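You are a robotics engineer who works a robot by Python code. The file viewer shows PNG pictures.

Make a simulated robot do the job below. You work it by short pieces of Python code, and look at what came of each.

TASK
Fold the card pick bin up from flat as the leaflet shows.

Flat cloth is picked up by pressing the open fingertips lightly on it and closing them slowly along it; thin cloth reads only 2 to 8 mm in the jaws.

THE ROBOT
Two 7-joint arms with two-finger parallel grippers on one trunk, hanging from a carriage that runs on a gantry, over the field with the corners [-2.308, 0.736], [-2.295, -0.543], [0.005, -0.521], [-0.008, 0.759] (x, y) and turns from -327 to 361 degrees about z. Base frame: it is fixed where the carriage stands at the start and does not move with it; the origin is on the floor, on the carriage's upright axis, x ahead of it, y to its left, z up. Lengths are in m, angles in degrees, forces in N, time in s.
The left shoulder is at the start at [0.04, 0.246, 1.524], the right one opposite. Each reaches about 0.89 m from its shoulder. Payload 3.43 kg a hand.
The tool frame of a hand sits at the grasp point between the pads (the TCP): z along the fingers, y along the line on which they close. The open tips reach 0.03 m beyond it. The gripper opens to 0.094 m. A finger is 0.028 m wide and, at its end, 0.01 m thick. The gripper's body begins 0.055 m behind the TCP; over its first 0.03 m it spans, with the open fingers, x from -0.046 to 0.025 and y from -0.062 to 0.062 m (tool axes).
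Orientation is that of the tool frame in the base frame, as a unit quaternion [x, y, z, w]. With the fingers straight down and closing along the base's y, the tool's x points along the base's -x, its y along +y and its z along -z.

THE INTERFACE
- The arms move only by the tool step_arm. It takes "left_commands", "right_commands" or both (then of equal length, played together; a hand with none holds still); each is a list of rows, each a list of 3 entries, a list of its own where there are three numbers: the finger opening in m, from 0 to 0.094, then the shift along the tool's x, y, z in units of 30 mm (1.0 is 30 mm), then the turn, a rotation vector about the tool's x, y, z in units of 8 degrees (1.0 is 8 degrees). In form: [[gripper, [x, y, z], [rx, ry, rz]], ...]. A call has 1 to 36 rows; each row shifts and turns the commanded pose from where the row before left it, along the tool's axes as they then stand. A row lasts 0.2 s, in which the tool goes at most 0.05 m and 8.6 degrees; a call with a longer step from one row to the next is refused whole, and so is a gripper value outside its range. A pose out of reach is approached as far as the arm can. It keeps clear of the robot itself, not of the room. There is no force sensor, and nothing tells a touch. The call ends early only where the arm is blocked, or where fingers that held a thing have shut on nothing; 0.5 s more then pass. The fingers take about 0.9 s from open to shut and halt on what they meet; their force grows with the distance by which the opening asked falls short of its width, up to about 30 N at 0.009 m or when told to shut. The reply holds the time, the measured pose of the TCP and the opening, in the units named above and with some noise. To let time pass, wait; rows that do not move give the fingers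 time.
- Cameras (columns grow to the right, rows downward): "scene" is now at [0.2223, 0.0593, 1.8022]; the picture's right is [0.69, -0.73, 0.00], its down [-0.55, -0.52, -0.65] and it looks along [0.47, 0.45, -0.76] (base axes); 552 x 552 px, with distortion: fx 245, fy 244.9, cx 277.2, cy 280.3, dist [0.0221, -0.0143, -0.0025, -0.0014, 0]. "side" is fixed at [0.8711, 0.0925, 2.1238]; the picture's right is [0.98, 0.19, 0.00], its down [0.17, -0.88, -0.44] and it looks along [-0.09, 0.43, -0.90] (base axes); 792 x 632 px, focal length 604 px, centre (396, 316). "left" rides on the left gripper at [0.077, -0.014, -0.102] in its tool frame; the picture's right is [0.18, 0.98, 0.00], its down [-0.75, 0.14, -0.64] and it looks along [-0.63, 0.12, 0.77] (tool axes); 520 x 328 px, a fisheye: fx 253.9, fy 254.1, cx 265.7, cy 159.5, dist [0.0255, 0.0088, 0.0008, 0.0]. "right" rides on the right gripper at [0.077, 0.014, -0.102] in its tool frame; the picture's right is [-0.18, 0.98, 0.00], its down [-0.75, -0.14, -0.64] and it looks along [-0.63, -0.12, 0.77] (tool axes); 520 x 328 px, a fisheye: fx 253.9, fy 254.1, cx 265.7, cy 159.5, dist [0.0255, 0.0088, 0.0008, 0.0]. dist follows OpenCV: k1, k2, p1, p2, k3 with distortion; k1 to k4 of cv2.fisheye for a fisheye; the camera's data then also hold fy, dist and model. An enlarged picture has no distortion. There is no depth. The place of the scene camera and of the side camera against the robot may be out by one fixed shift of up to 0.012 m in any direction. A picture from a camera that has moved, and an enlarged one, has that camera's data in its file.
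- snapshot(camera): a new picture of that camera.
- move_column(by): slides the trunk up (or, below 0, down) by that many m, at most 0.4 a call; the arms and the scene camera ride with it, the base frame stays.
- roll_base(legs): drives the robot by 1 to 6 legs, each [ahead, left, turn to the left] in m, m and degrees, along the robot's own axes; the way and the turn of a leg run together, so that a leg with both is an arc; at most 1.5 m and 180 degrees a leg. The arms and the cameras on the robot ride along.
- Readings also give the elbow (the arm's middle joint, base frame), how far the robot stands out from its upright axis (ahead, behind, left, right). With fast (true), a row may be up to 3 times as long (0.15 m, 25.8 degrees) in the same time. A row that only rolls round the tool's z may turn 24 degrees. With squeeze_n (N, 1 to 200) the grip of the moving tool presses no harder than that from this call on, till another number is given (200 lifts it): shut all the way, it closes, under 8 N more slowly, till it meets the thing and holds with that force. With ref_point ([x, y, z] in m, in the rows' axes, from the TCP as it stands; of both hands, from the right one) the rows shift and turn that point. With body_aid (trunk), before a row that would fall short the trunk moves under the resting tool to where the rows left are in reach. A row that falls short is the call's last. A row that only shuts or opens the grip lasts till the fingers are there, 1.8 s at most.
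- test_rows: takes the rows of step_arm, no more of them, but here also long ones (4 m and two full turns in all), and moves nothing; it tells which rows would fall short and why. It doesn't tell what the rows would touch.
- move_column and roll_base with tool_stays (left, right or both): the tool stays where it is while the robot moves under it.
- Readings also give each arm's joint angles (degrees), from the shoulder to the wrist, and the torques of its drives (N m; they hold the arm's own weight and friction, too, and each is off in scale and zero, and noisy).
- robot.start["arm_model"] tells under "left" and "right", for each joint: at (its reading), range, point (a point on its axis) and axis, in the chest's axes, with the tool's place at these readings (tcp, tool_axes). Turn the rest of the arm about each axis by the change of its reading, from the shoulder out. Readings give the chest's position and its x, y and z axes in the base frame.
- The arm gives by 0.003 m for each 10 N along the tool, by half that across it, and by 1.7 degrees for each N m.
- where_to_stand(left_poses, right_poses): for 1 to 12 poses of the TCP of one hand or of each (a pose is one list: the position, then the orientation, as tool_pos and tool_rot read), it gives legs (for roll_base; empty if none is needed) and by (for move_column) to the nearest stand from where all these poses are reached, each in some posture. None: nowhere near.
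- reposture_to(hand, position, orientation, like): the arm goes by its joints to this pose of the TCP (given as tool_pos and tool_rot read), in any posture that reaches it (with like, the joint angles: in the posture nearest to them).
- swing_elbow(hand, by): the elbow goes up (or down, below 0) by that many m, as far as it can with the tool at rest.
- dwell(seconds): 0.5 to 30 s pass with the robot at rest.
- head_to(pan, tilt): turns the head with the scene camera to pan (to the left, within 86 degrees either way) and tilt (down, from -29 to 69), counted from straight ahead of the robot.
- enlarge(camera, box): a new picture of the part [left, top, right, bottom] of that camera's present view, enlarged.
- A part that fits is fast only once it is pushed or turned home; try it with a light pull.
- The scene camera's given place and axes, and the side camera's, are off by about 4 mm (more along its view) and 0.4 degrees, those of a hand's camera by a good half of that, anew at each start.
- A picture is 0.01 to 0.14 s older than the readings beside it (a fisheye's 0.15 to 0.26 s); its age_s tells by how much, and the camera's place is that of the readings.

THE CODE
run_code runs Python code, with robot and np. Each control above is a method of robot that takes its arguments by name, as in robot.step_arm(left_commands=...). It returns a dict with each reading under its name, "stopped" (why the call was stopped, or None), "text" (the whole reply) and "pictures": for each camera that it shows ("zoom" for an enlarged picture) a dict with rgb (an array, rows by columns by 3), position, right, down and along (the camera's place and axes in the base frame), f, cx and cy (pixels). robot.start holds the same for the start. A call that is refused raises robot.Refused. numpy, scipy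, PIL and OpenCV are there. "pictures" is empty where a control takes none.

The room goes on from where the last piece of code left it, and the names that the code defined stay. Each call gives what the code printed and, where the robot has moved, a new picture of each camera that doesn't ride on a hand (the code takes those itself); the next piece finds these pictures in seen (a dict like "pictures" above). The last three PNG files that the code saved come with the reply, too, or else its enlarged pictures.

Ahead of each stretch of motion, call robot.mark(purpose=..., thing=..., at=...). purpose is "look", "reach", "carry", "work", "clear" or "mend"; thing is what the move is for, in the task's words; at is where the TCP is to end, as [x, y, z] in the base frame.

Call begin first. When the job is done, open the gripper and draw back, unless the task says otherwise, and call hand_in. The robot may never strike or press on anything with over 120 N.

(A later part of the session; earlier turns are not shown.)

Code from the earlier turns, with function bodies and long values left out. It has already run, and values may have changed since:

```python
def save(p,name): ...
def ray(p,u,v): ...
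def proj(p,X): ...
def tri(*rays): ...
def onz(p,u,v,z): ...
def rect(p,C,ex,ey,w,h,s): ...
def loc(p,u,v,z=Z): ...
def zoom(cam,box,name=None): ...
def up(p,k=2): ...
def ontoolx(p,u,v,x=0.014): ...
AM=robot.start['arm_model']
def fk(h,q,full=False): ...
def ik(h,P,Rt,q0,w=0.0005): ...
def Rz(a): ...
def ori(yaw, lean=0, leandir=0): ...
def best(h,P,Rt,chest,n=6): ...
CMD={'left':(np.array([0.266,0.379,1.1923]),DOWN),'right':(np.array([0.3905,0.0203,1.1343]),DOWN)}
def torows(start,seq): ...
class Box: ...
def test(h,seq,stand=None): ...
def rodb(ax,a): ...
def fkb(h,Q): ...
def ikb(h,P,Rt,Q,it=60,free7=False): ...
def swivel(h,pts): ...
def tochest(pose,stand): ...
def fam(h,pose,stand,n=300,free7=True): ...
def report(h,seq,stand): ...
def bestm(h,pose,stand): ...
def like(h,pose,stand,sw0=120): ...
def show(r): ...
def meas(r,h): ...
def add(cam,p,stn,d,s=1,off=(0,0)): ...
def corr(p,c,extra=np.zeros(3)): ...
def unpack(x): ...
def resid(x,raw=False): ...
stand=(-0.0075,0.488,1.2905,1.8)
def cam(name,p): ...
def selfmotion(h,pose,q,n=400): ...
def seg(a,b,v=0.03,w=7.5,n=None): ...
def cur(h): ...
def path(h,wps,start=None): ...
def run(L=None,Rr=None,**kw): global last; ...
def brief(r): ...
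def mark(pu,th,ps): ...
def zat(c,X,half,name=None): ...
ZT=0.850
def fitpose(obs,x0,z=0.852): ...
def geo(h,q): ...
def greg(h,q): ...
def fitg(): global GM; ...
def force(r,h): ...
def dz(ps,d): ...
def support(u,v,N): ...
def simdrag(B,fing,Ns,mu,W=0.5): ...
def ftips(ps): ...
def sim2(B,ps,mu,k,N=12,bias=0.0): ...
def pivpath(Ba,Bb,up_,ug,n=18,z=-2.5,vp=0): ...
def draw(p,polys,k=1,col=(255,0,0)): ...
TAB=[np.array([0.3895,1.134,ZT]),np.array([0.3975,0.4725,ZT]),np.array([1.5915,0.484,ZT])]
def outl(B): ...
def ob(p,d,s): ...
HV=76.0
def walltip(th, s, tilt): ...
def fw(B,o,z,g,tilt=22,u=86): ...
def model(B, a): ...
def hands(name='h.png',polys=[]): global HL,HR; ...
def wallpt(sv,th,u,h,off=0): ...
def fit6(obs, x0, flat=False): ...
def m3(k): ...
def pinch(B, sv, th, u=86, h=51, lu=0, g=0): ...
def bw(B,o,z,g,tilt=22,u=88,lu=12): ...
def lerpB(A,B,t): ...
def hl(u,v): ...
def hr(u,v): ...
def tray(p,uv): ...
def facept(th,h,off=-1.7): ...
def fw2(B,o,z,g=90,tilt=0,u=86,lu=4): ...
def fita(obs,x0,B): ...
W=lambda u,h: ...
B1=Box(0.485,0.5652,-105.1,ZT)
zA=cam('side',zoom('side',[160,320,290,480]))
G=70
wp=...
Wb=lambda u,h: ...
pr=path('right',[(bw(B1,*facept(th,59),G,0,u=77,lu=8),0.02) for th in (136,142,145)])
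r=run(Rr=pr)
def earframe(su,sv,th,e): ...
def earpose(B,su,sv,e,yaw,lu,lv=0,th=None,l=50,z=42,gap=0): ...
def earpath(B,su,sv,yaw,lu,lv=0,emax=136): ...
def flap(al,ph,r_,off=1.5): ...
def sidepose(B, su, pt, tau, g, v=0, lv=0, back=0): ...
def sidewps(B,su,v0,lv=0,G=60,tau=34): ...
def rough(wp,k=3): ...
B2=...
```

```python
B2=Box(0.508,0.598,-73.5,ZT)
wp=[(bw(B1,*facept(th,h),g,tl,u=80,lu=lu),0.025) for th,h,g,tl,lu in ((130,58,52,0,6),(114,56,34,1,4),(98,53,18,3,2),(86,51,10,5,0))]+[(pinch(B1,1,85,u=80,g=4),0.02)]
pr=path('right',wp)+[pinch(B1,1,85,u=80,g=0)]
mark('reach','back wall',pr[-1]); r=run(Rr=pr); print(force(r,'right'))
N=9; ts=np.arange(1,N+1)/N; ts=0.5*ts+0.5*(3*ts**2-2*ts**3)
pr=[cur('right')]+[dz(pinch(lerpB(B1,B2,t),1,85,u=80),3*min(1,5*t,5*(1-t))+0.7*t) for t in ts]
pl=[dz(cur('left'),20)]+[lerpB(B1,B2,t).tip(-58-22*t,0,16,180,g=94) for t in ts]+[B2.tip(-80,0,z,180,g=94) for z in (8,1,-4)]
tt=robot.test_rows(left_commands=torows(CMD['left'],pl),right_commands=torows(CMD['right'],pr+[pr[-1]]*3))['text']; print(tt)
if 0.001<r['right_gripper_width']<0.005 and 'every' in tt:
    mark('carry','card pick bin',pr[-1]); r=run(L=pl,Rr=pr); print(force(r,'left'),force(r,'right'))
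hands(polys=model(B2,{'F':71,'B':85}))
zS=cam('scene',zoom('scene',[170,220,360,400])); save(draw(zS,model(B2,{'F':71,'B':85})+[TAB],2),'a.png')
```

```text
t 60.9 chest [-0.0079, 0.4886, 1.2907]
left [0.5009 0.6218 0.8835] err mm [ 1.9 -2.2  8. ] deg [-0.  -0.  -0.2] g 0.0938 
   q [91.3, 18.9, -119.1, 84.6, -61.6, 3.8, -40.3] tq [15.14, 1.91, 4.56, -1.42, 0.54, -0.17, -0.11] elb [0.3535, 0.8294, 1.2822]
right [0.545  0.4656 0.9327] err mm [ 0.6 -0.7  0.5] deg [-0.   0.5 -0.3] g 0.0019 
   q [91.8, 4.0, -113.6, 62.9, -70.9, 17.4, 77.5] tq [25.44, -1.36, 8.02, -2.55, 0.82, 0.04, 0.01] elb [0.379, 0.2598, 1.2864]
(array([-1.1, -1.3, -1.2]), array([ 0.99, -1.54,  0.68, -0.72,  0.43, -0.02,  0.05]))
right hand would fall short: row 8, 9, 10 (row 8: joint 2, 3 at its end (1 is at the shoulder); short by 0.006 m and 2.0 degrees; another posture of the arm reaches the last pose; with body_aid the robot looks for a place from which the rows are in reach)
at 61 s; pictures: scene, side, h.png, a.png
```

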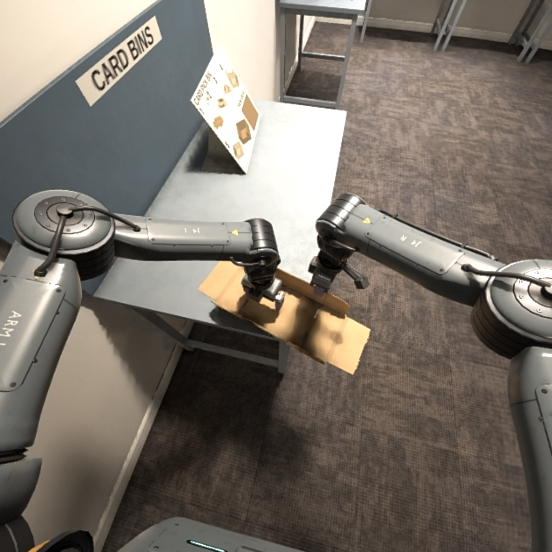

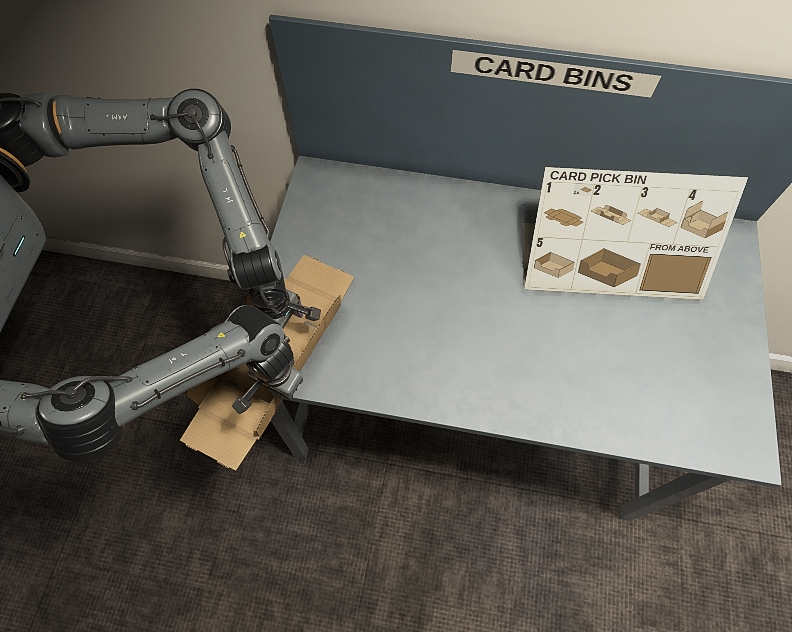

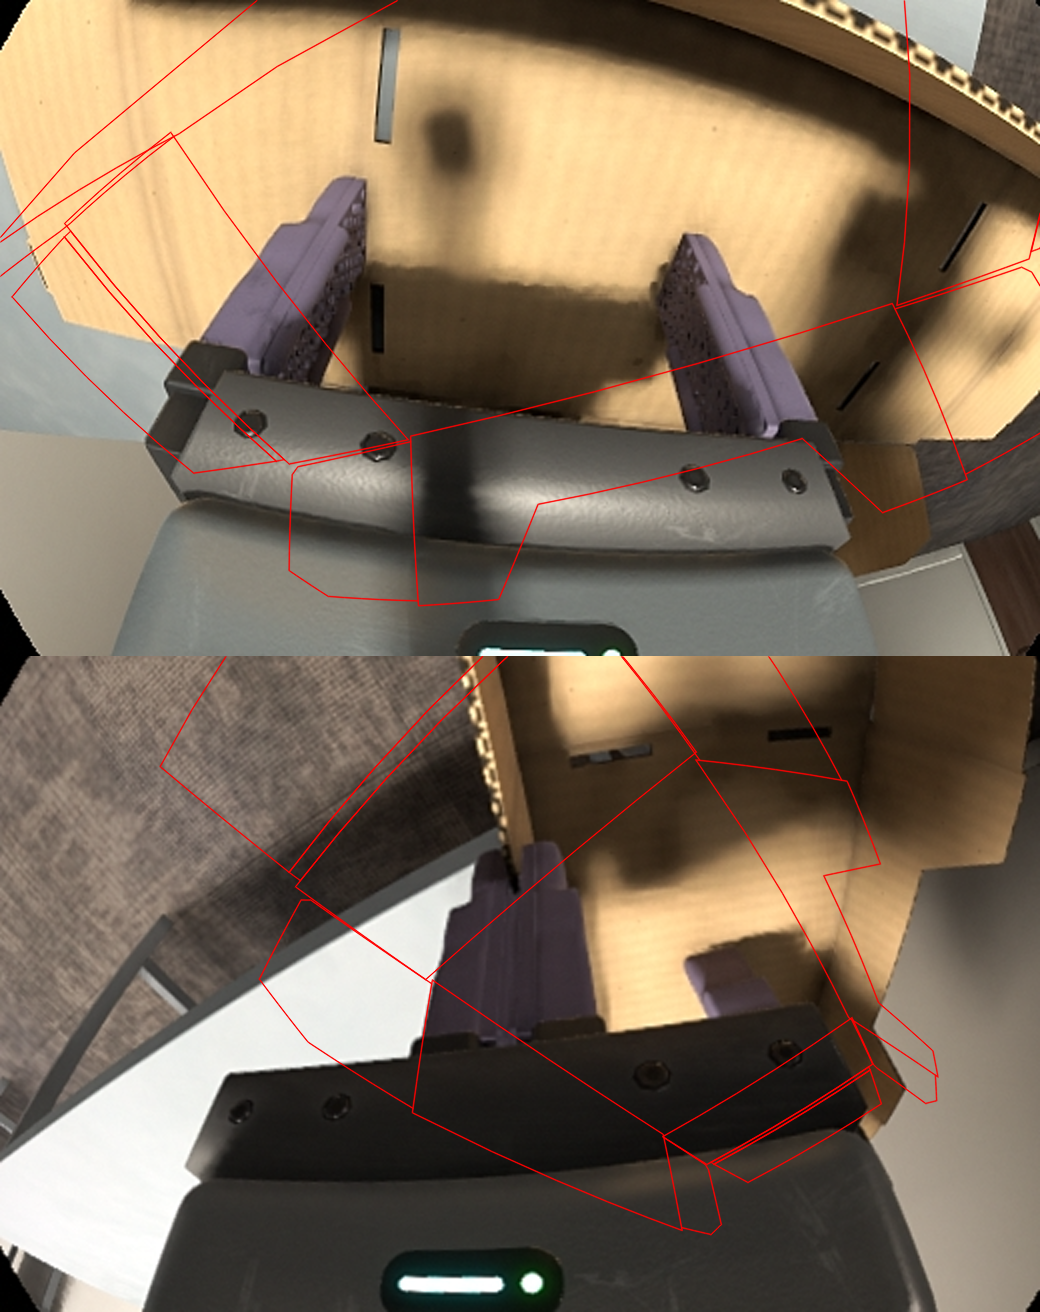

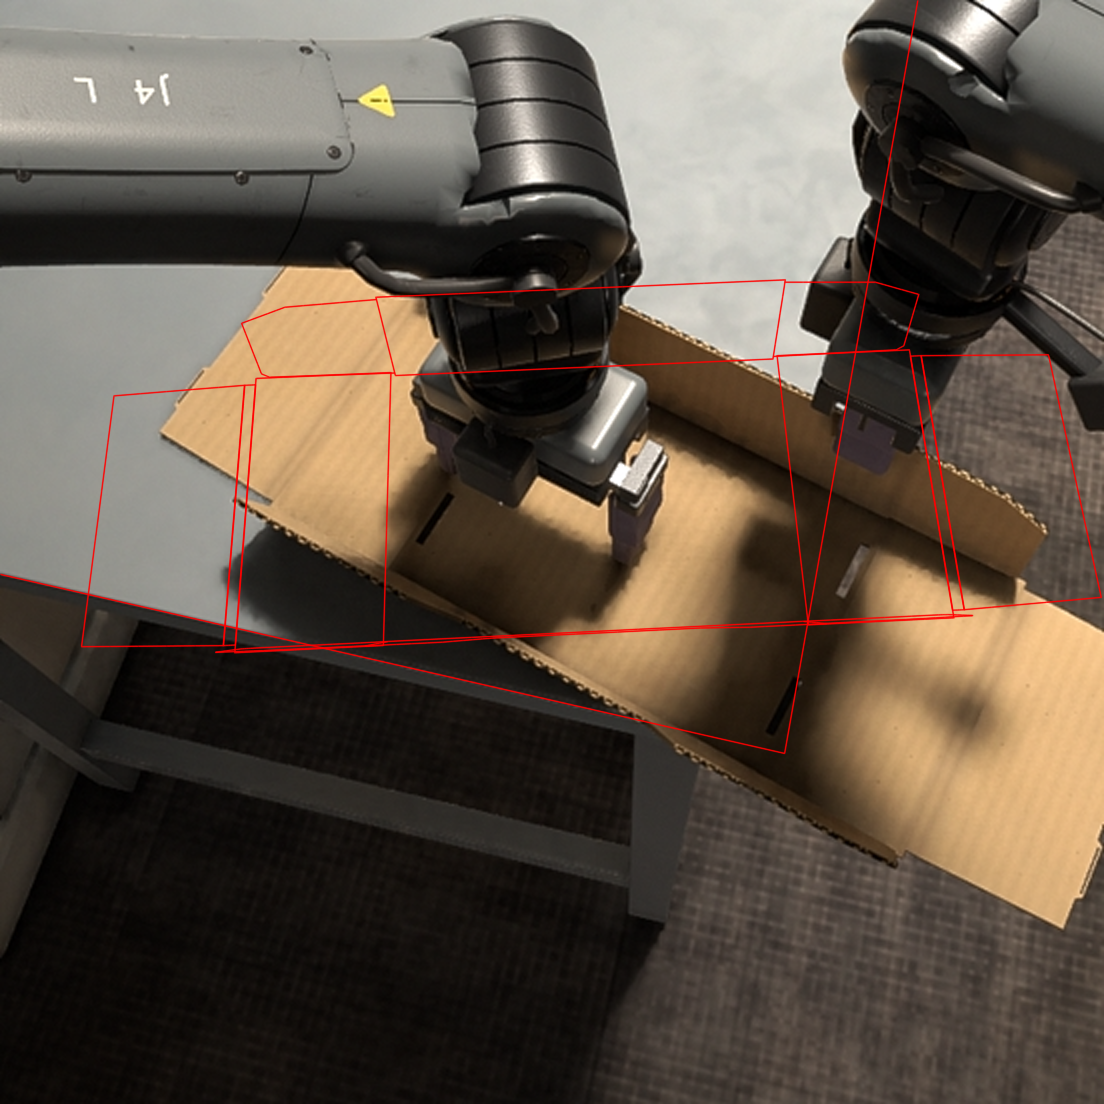

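```python
def upm(h,pose):
    rg=np.array(AM[h]['range']); Q=np.random.default_rng(0).normal([88,20,-115,75,-58,8,0],[10,15,20,20,12,15,60],(60,7))
    Q,e,pts=ikb(h,*tochest(pose,stand),Q,30,free7=True); ok=(e<5e-4)&(Q[:,4]<-15)&(Q[:,5]>-45)
    if not ok.any(): return 'X'
    m=np.minimum(Q-rg[:,0],rg[:,1]-Q).min(1); m[~ok]=-99; i=m.argmax(); return f'{m[i]:.0f}/{Q[i,3]:.0f}'
B2=Box(0.505,0.595,-74,ZT)
print([upm('right',pinch(B2,1,t,u=80)) for t in (85,92,98,104)])
for lv in (0,-8,-15): print(lv,[upm('right',w[0]) for w in earpath(B2,1,1,90,14,lv)],upm('right',B2.tip(150,120,80,90,14,lv)))
for lv in (0,-8,-15): print(lv,[upm('right',w[0]) for w in sidewps(B2,1,0,lv)])
print([upm('left',w[0]) for w in sidewps(B2,-1,-66,0)])
print([upm('left',w[0]) for w in earpath(B2,-1,1,180,-12)+earpath(B2,-1,-1,180,-12)])
pr=[cur('right')]+[dz(pinch(lerpB(B1,B2,t),1,85+14*t,u=80),1.5*min(1,5*t,5*(1-t))+1.2*t) for t in ts]
pl=[dz(cur('left'),20)]+[lerpB(B1,B2,t).tip(-58-22*t,0,16,180,g=94) for t in ts]+[B2.tip(-80,0,z,180,g=94) for z in (8,1,-4)]
tt=robot.test_rows(left_commands=torows(CMD['left'],pl),right_commands=torows(CMD['right'],pr+[pr[-1]]*3))['text']; print(tt)
```

```text
['X', '7/40', '17/51', '22/64']
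0 ['4/21', '19/34', '26/46', '27/55', '28/59', '28/61', '27/60', '26/58', '24/54'] 1/23
-8 ['24/42', '30/51', '32/61', '32/68', '32/71', '32/72', '32/72', '32/70', '30/68'] 23/41
-15 ['32/52', '35/62', '36/70', '36/76', '36/79', '36/80', '35/80', '36/78', '35/76'] 32/55
0 ['31/44', '32/39', '33/42', '33/44', '33/48', '33/52', '33/58', '33/62', '34/67', '34/70', '35/74', '35/76', '35/77', '36/78', '37/78']
-8 ['38/58', '39/55', '40/57', '40/58', '39/61', '39/64', '39/68', '38/72', '39/76', '38/78', '37/79', '36/78', '36/78', '36/78', '37/78']
-15 ['43/66', '44/63', '45/65', '45/66', '44/68', '44/72', '43/75', '43/79', '42/83', '41/83', '39/82', '38/81', '36/79', '36/78', '37/78']
['42/102', '44/100', '43/101', '43/101', '41/103', '38/106', '35/109', '32/112', '29/115', '29/115', '31/113', '33/111', '35/109', '36/108', '37/107']
['28/75', '29/82', '29/88', '29/92', '29/94', '29/94', '29/93', '29/91', '30/90', '19/125', '23/121', '27/117', '29/113', '29/111', '29/109', '29/108', '29/108', '30/109']
every row is in reach
at 61 s; pictures: scene, side
```

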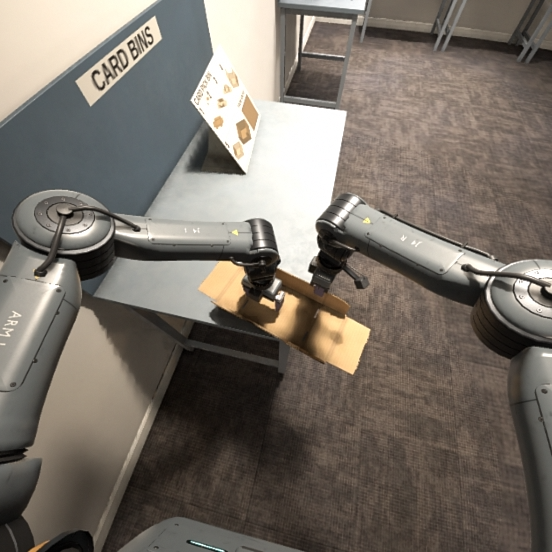

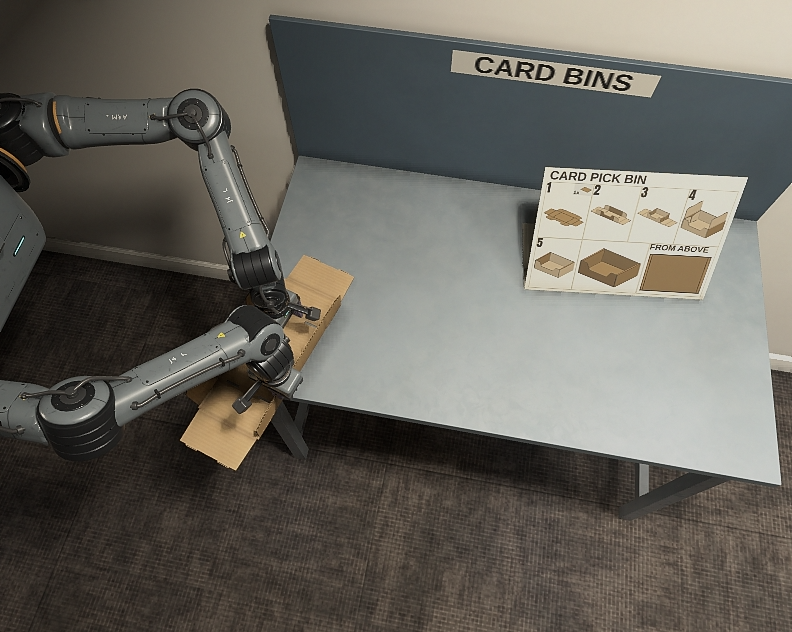

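```python
mark('carry','card pick bin',pr[-1]); r=run(L=pl,Rr=pr); print(force(r,'left'),force(r,'right'))
c_=cur('right')
pr=[(c_[0],c_[1],0.060)]; pr+=path('right',[(B2.tip(84,76,84,90,4,-10,g=60),0.018),(B2.tip(135,114,88,90,12,-13,g=20),0.025)],pr[-1])
tt=test('right',pr)['text']; print(tt)
if 'every' in tt and not r['stopped']:
    mark('reach','back right ear',pr[-1]); r=run(Rr=pr)
hands(polys=model(B2,{'F':71,'B':73}))
zS=cam('scene',zoom('scene',[170,220,360,400])); save(draw(zS,model(B2,{'F':71,'B':73})+[TAB],2),'a.png')
```

```text
t 63.7 chest [-0.0077, 0.4885, 1.2916]
left [0.4819 0.6717 0.8835] err mm [-1.  -0.2  7.5] deg [-0.  -0.  -0.1] g 0.094 
   q [89.3, 28.2, -115.6, 90.6, -64.1, -0.8, -13.3] tq [14.29, 1.09, 4.97, -2.35, 1.25, -0.61, -0.19] elb [0.3354, 0.8789, 1.2751]
right [0.5888 0.5353 0.9331] err mm [ 0.9 -0.3  0.4] deg [-0.1  0.3 -0.3] g 0.0019 
   q [93.3, -6.8, -121.0, 55.7, -59.5, 12.9, 53.4] tq [25.69, -0.39, 6.77, -3.7, 0.8, 0.04, -0.08] elb [0.3695, 0.3174, 1.2929]
(array([-6.6,  1.7, 19.4]), array([-7.06,  1.06, -2.83, -2.3 ,  1.35, -1.01, -0.19])) (array([-1.5, -0.9, -2. ]), array([ 1.95, -0.93,  0.36, -0.94,  0.46, -0.24, -0.14]))
every row is in reach
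t 66.0 chest [-0.0076, 0.4887, 1.2912]
left [0.482  0.6717 0.8835] err mm [-0.9 -0.2  7.5] deg [-0.   0.1 -0.1] g 0.094 
   q [89.3, 28.1, -115.5, 90.5, -64.1, -0.7, -13.3] tq [14.52, 1.82, 4.67, -2.32, 0.88, -0.69, -0.09] elb [0.3354, 0.8789, 1.2751]
right [0.6492 0.487  0.9653] err mm [ 2.1 -1.9 -1.3] deg [-0. -0. -0.] g 0.0199 
   q [94.6, 4.6, -118.8, 55.4, -49.8, 19.8, 45.5] tq [27.09, 0.29, 6.4, -3.49, 0.66, -0.05, 0.02] elb [0.3795, 0.2532, 1.3067]
at 66 s; pictures: scene, side, h.png, a.png
```

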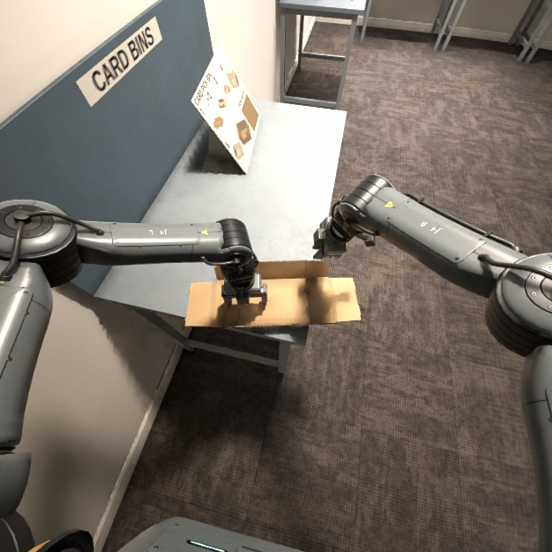

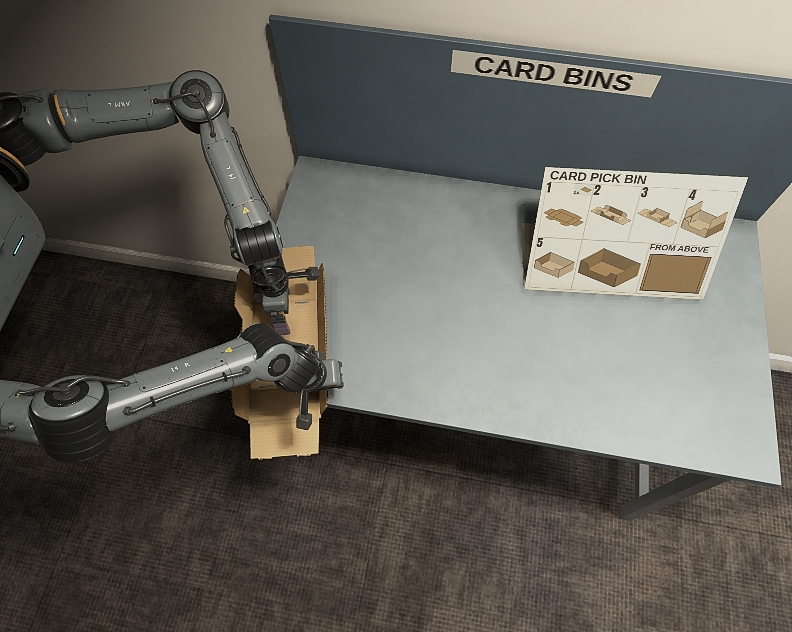

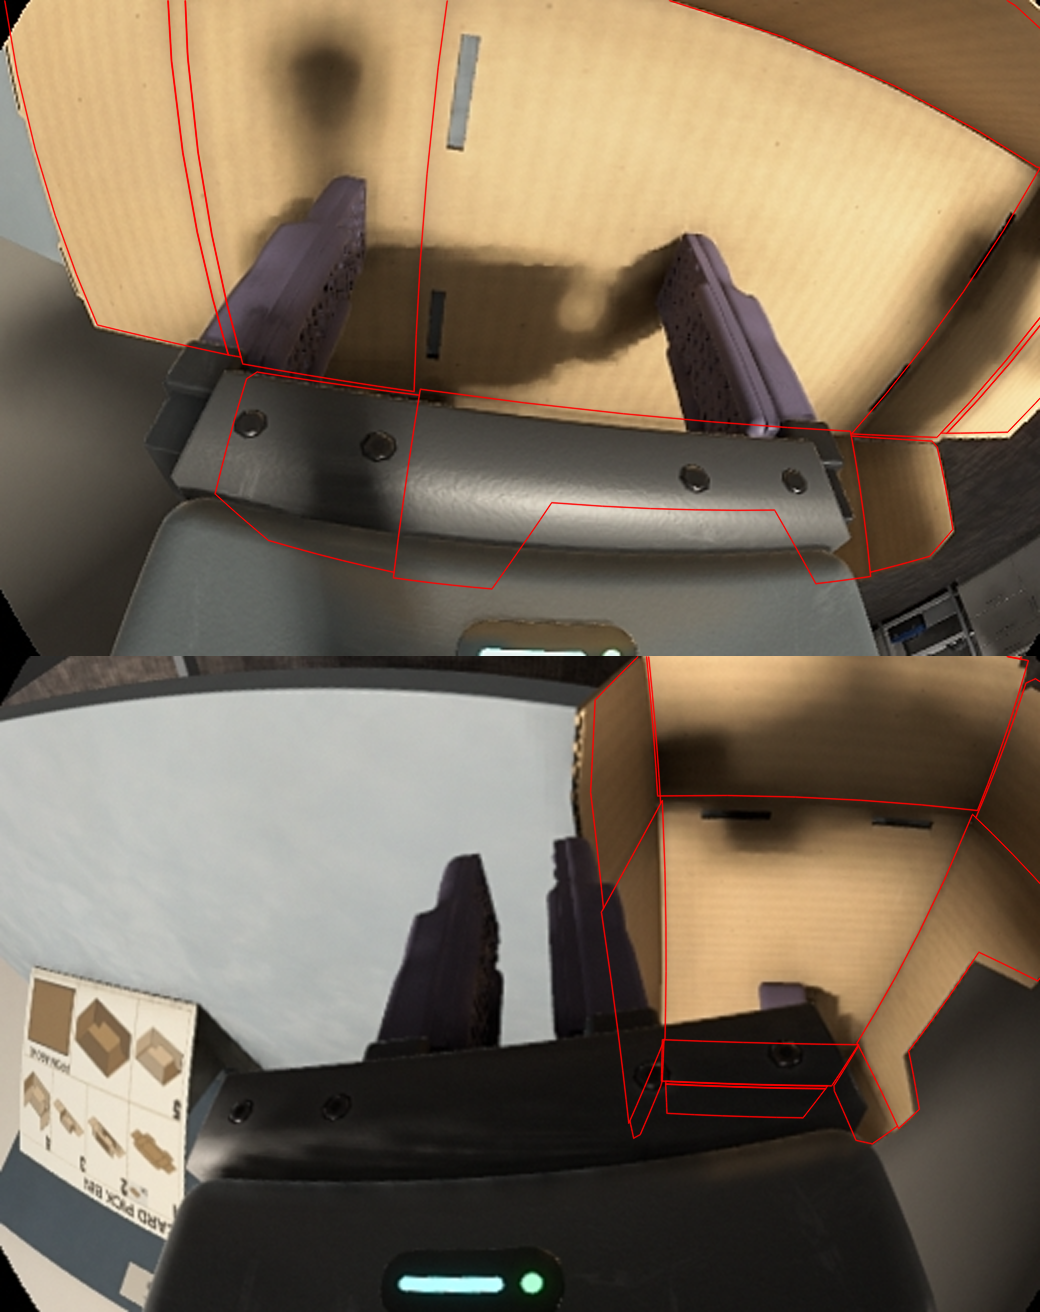

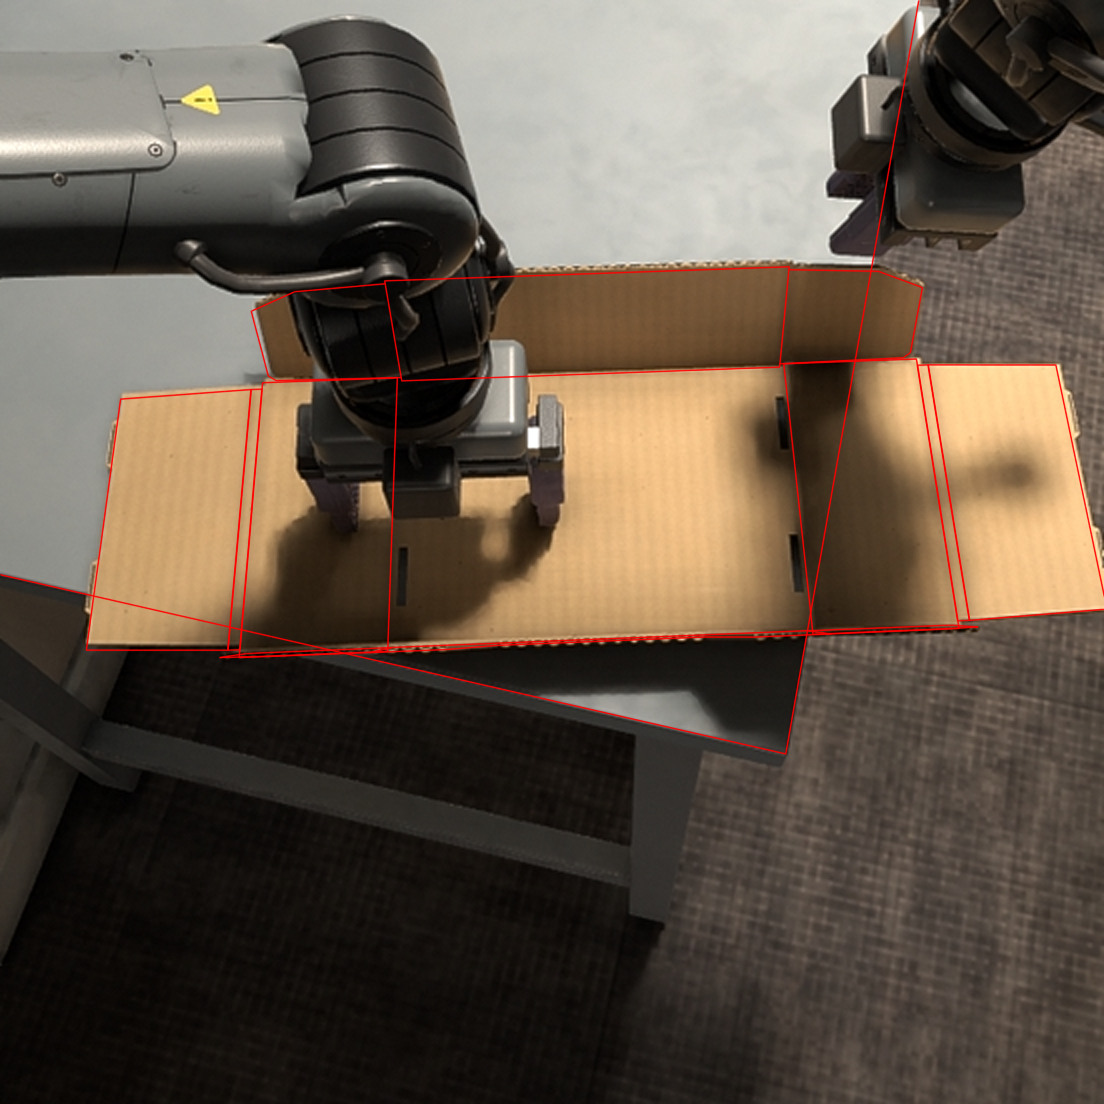

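```python
def earwps(B,su,sv,yaw,lu,lv0,lv1,emax=136):
    wp=[(earpose(B,su,sv,0,yaw,lu,lv0,th=70,z=52,gap=7),0.025)]
    for e in (5,22,41,60,80,98,113,126,emax): wp.append((earpose(B,su,sv,e,yaw,lu,lv0+(lv1-lv0)*e/emax),0.026))
    return wp
pr=path('right',earwps(B2,1,1,90,13,-13,-4,134)); tt=test('right',pr)['text']; print(len(pr),tt)
if 'every' in tt:
    mark('work','back right ear',pr[-1]); r=run(Rr=pr); print(force(r,'right'))
A={'F':71,'B':66,'BR':134}
hands(polys=model(B2,A)[3:6])
zS=cam('scene',zoom('scene',[170,220,360,400])); save(draw(zS,model(B2,A)[3:6],2),'a.png')
```

```text
11 every row is in reach
t 68.6 chest [-0.0077, 0.4885, 1.2904]
left [0.4821 0.6716 0.8835] err mm [-0.8 -0.3  7.5] deg [-0.   0.1 -0.1] g 0.094 
   q [89.4, 28.2, -115.5, 90.6, -64.2, -0.7, -13.3] tq [15.04, 2.08, 5.02, -1.65, 1.05, -0.61, -0.15] elb [0.3319, 0.8777, 1.2739]
right [0.5686 0.5206 0.9224] err mm [ 0.3 -0.6  1.2] deg [ 0.1 -0.2 -0.2] g 0.0 
   q [91.2, 3.6, -116.4, 63.2, -53.8, 17.8, 51.1] tq [24.78, -0.64, 7.39, -2.28, 0.75, 0.18, 0.03] elb [0.3819, 0.2604, 1.2828]
(array([-0.9, -1. ,  0.1]), array([ 0.6 , -0.76,  0.12, -0.42,  0.37, -0.05, -0.  ]))
at 69 s; pictures: scene, side, h.png, a.png
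```

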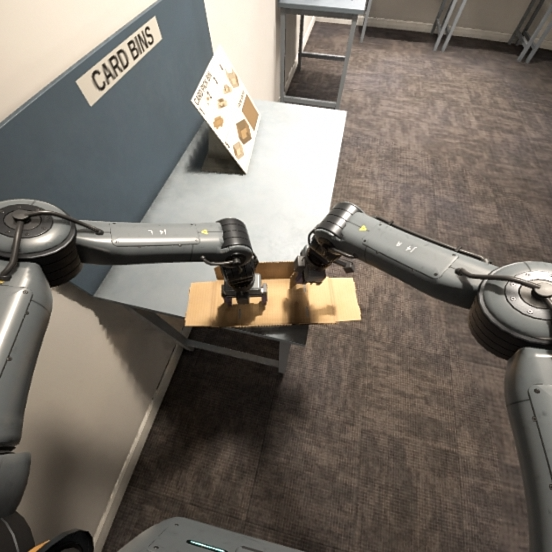

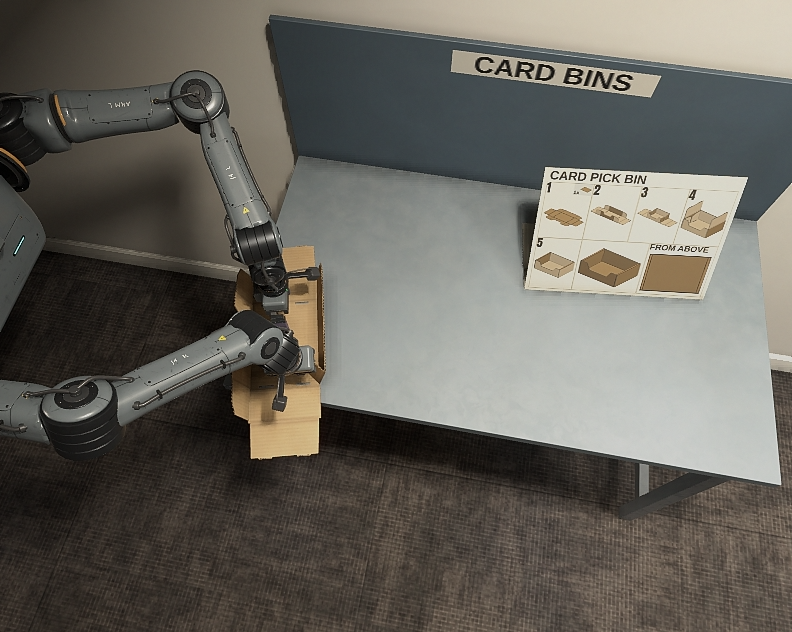

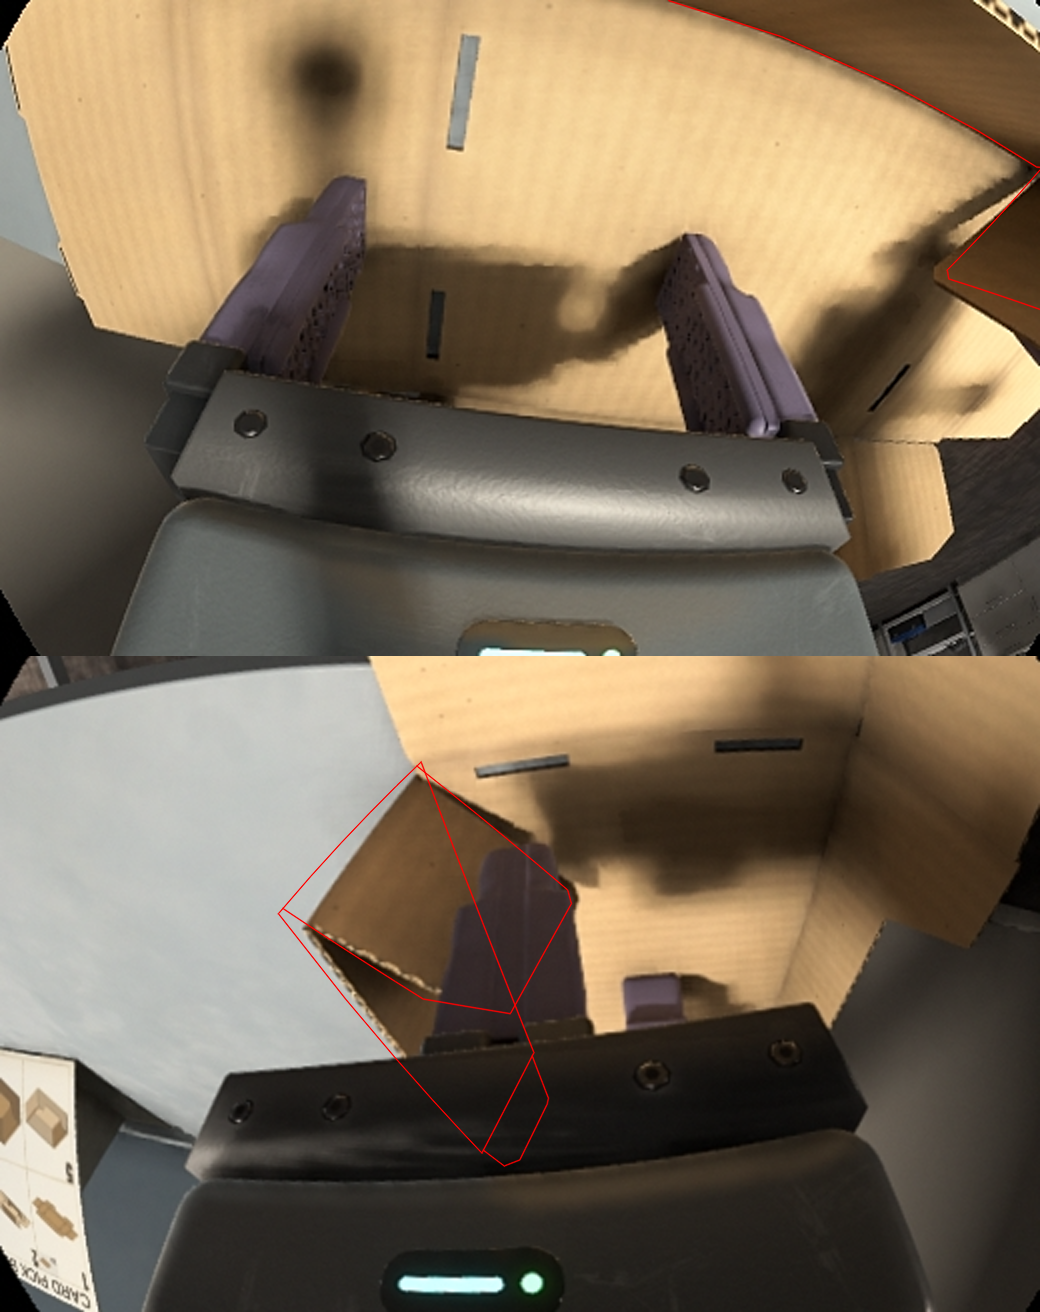

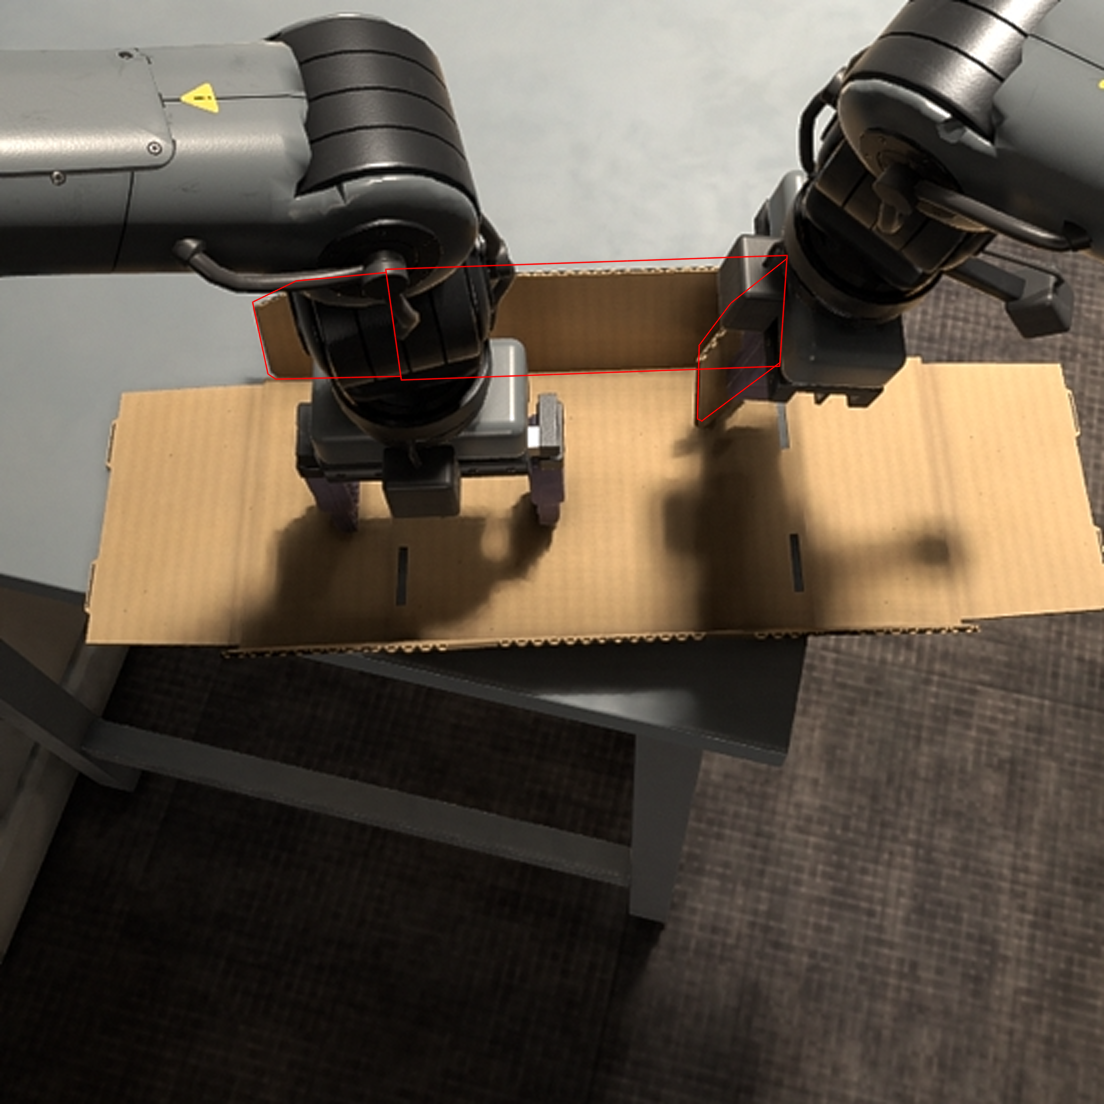

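```python
pr=path('right',[(earpose(B2,1,1,e,90,13,-4,th=72),0.02) for e in (143,152)])
r=run(Rr=pr); print(force(r,'right'))
A={'F':71,'B':72,'BR':152}; hands('h0.png',model(B2,A)[3:6])
pr=path('right',[(B2.tip(85,30,44,90,13,-4),0.025),(B2.tip(118,-2,55,90,13,-4),0.03),(B2.tip(148,-62,84,90,13,-5),0.035),(B2.tip(154,-116,82,90,13,-6),0.03)])
tt=test('right',pr)['text']; print(len(pr),tt)
if 'every' in tt:
    mark('reach','front right ear',pr[-1]); r=run(Rr=pr)
A={'F':71,'B':71,'BR':80}
hands(polys=model(B2,A)[3:6])
zA=cam('side',zoom('side',[220,320,350,440])); save(draw(zA,model(B2,A)[3:6],1.5),'a.png')
```

```text
t 69.9 chest [-0.0078, 0.4885, 1.2904]
left [0.4822 0.6716 0.8835] err mm [-0.7 -0.3  7.5] deg [-0.  -0.  -0.1] g 0.094 
   q [89.4, 28.2, -115.5, 90.6, -64.2, -0.7, -13.3] tq [15.04, 2.06, 4.8, -1.52, 1.0, -0.59, -0.17] elb [0.3319, 0.8777, 1.2739]
right [0.5737 0.5364 0.9217] err mm [ 1.1 -0.6  0.5] deg [ 0.1 -0.3 -0.1] g 0.0 
   q [90.5, 0.6, -116.6, 59.0, -54.0, 19.2, 50.5] tq [25.09, 0.33, 6.49, -2.6, 0.66, 0.08, -0.01] elb [0.376, 0.2812, 1.2792]
(array([-1.4, -0.3,  0.3]), array([ 0.83,  0.27, -0.49, -0.6 ,  0.28, -0.15, -0.04]))
9 every row is in reach
t 72.3 chest [-0.0079, 0.4896, 1.2925]
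left [0.4822 0.6716 0.8835] err mm [-0.7 -0.3  7.5] deg [-0.  -0.  -0.1] g 0.094 
   q [89.2, 28.1, -115.6, 90.4, -64.0, -0.8, -13.4] tq [15.38, 2.0, 4.99, -1.68, 0.91, -0.55, -0.11] elb [0.3325, 0.8762, 1.2739]
right [0.4366 0.409  0.961 ] err mm [ 1.8  1.3 -0.1] deg [ 0.   0.2 -0.2] g 0.0 
   q [98.5, 32.9, -114.9, 111.0, -54.5, 0.3, 62.3] tq [20.73, -0.7, 8.65, -0.91, 0.51, 0.14, -0.05] elb [0.3433, 0.092, 1.325]
at 72 s; pictures: scene, side, h0.png, h.png, a.png
```

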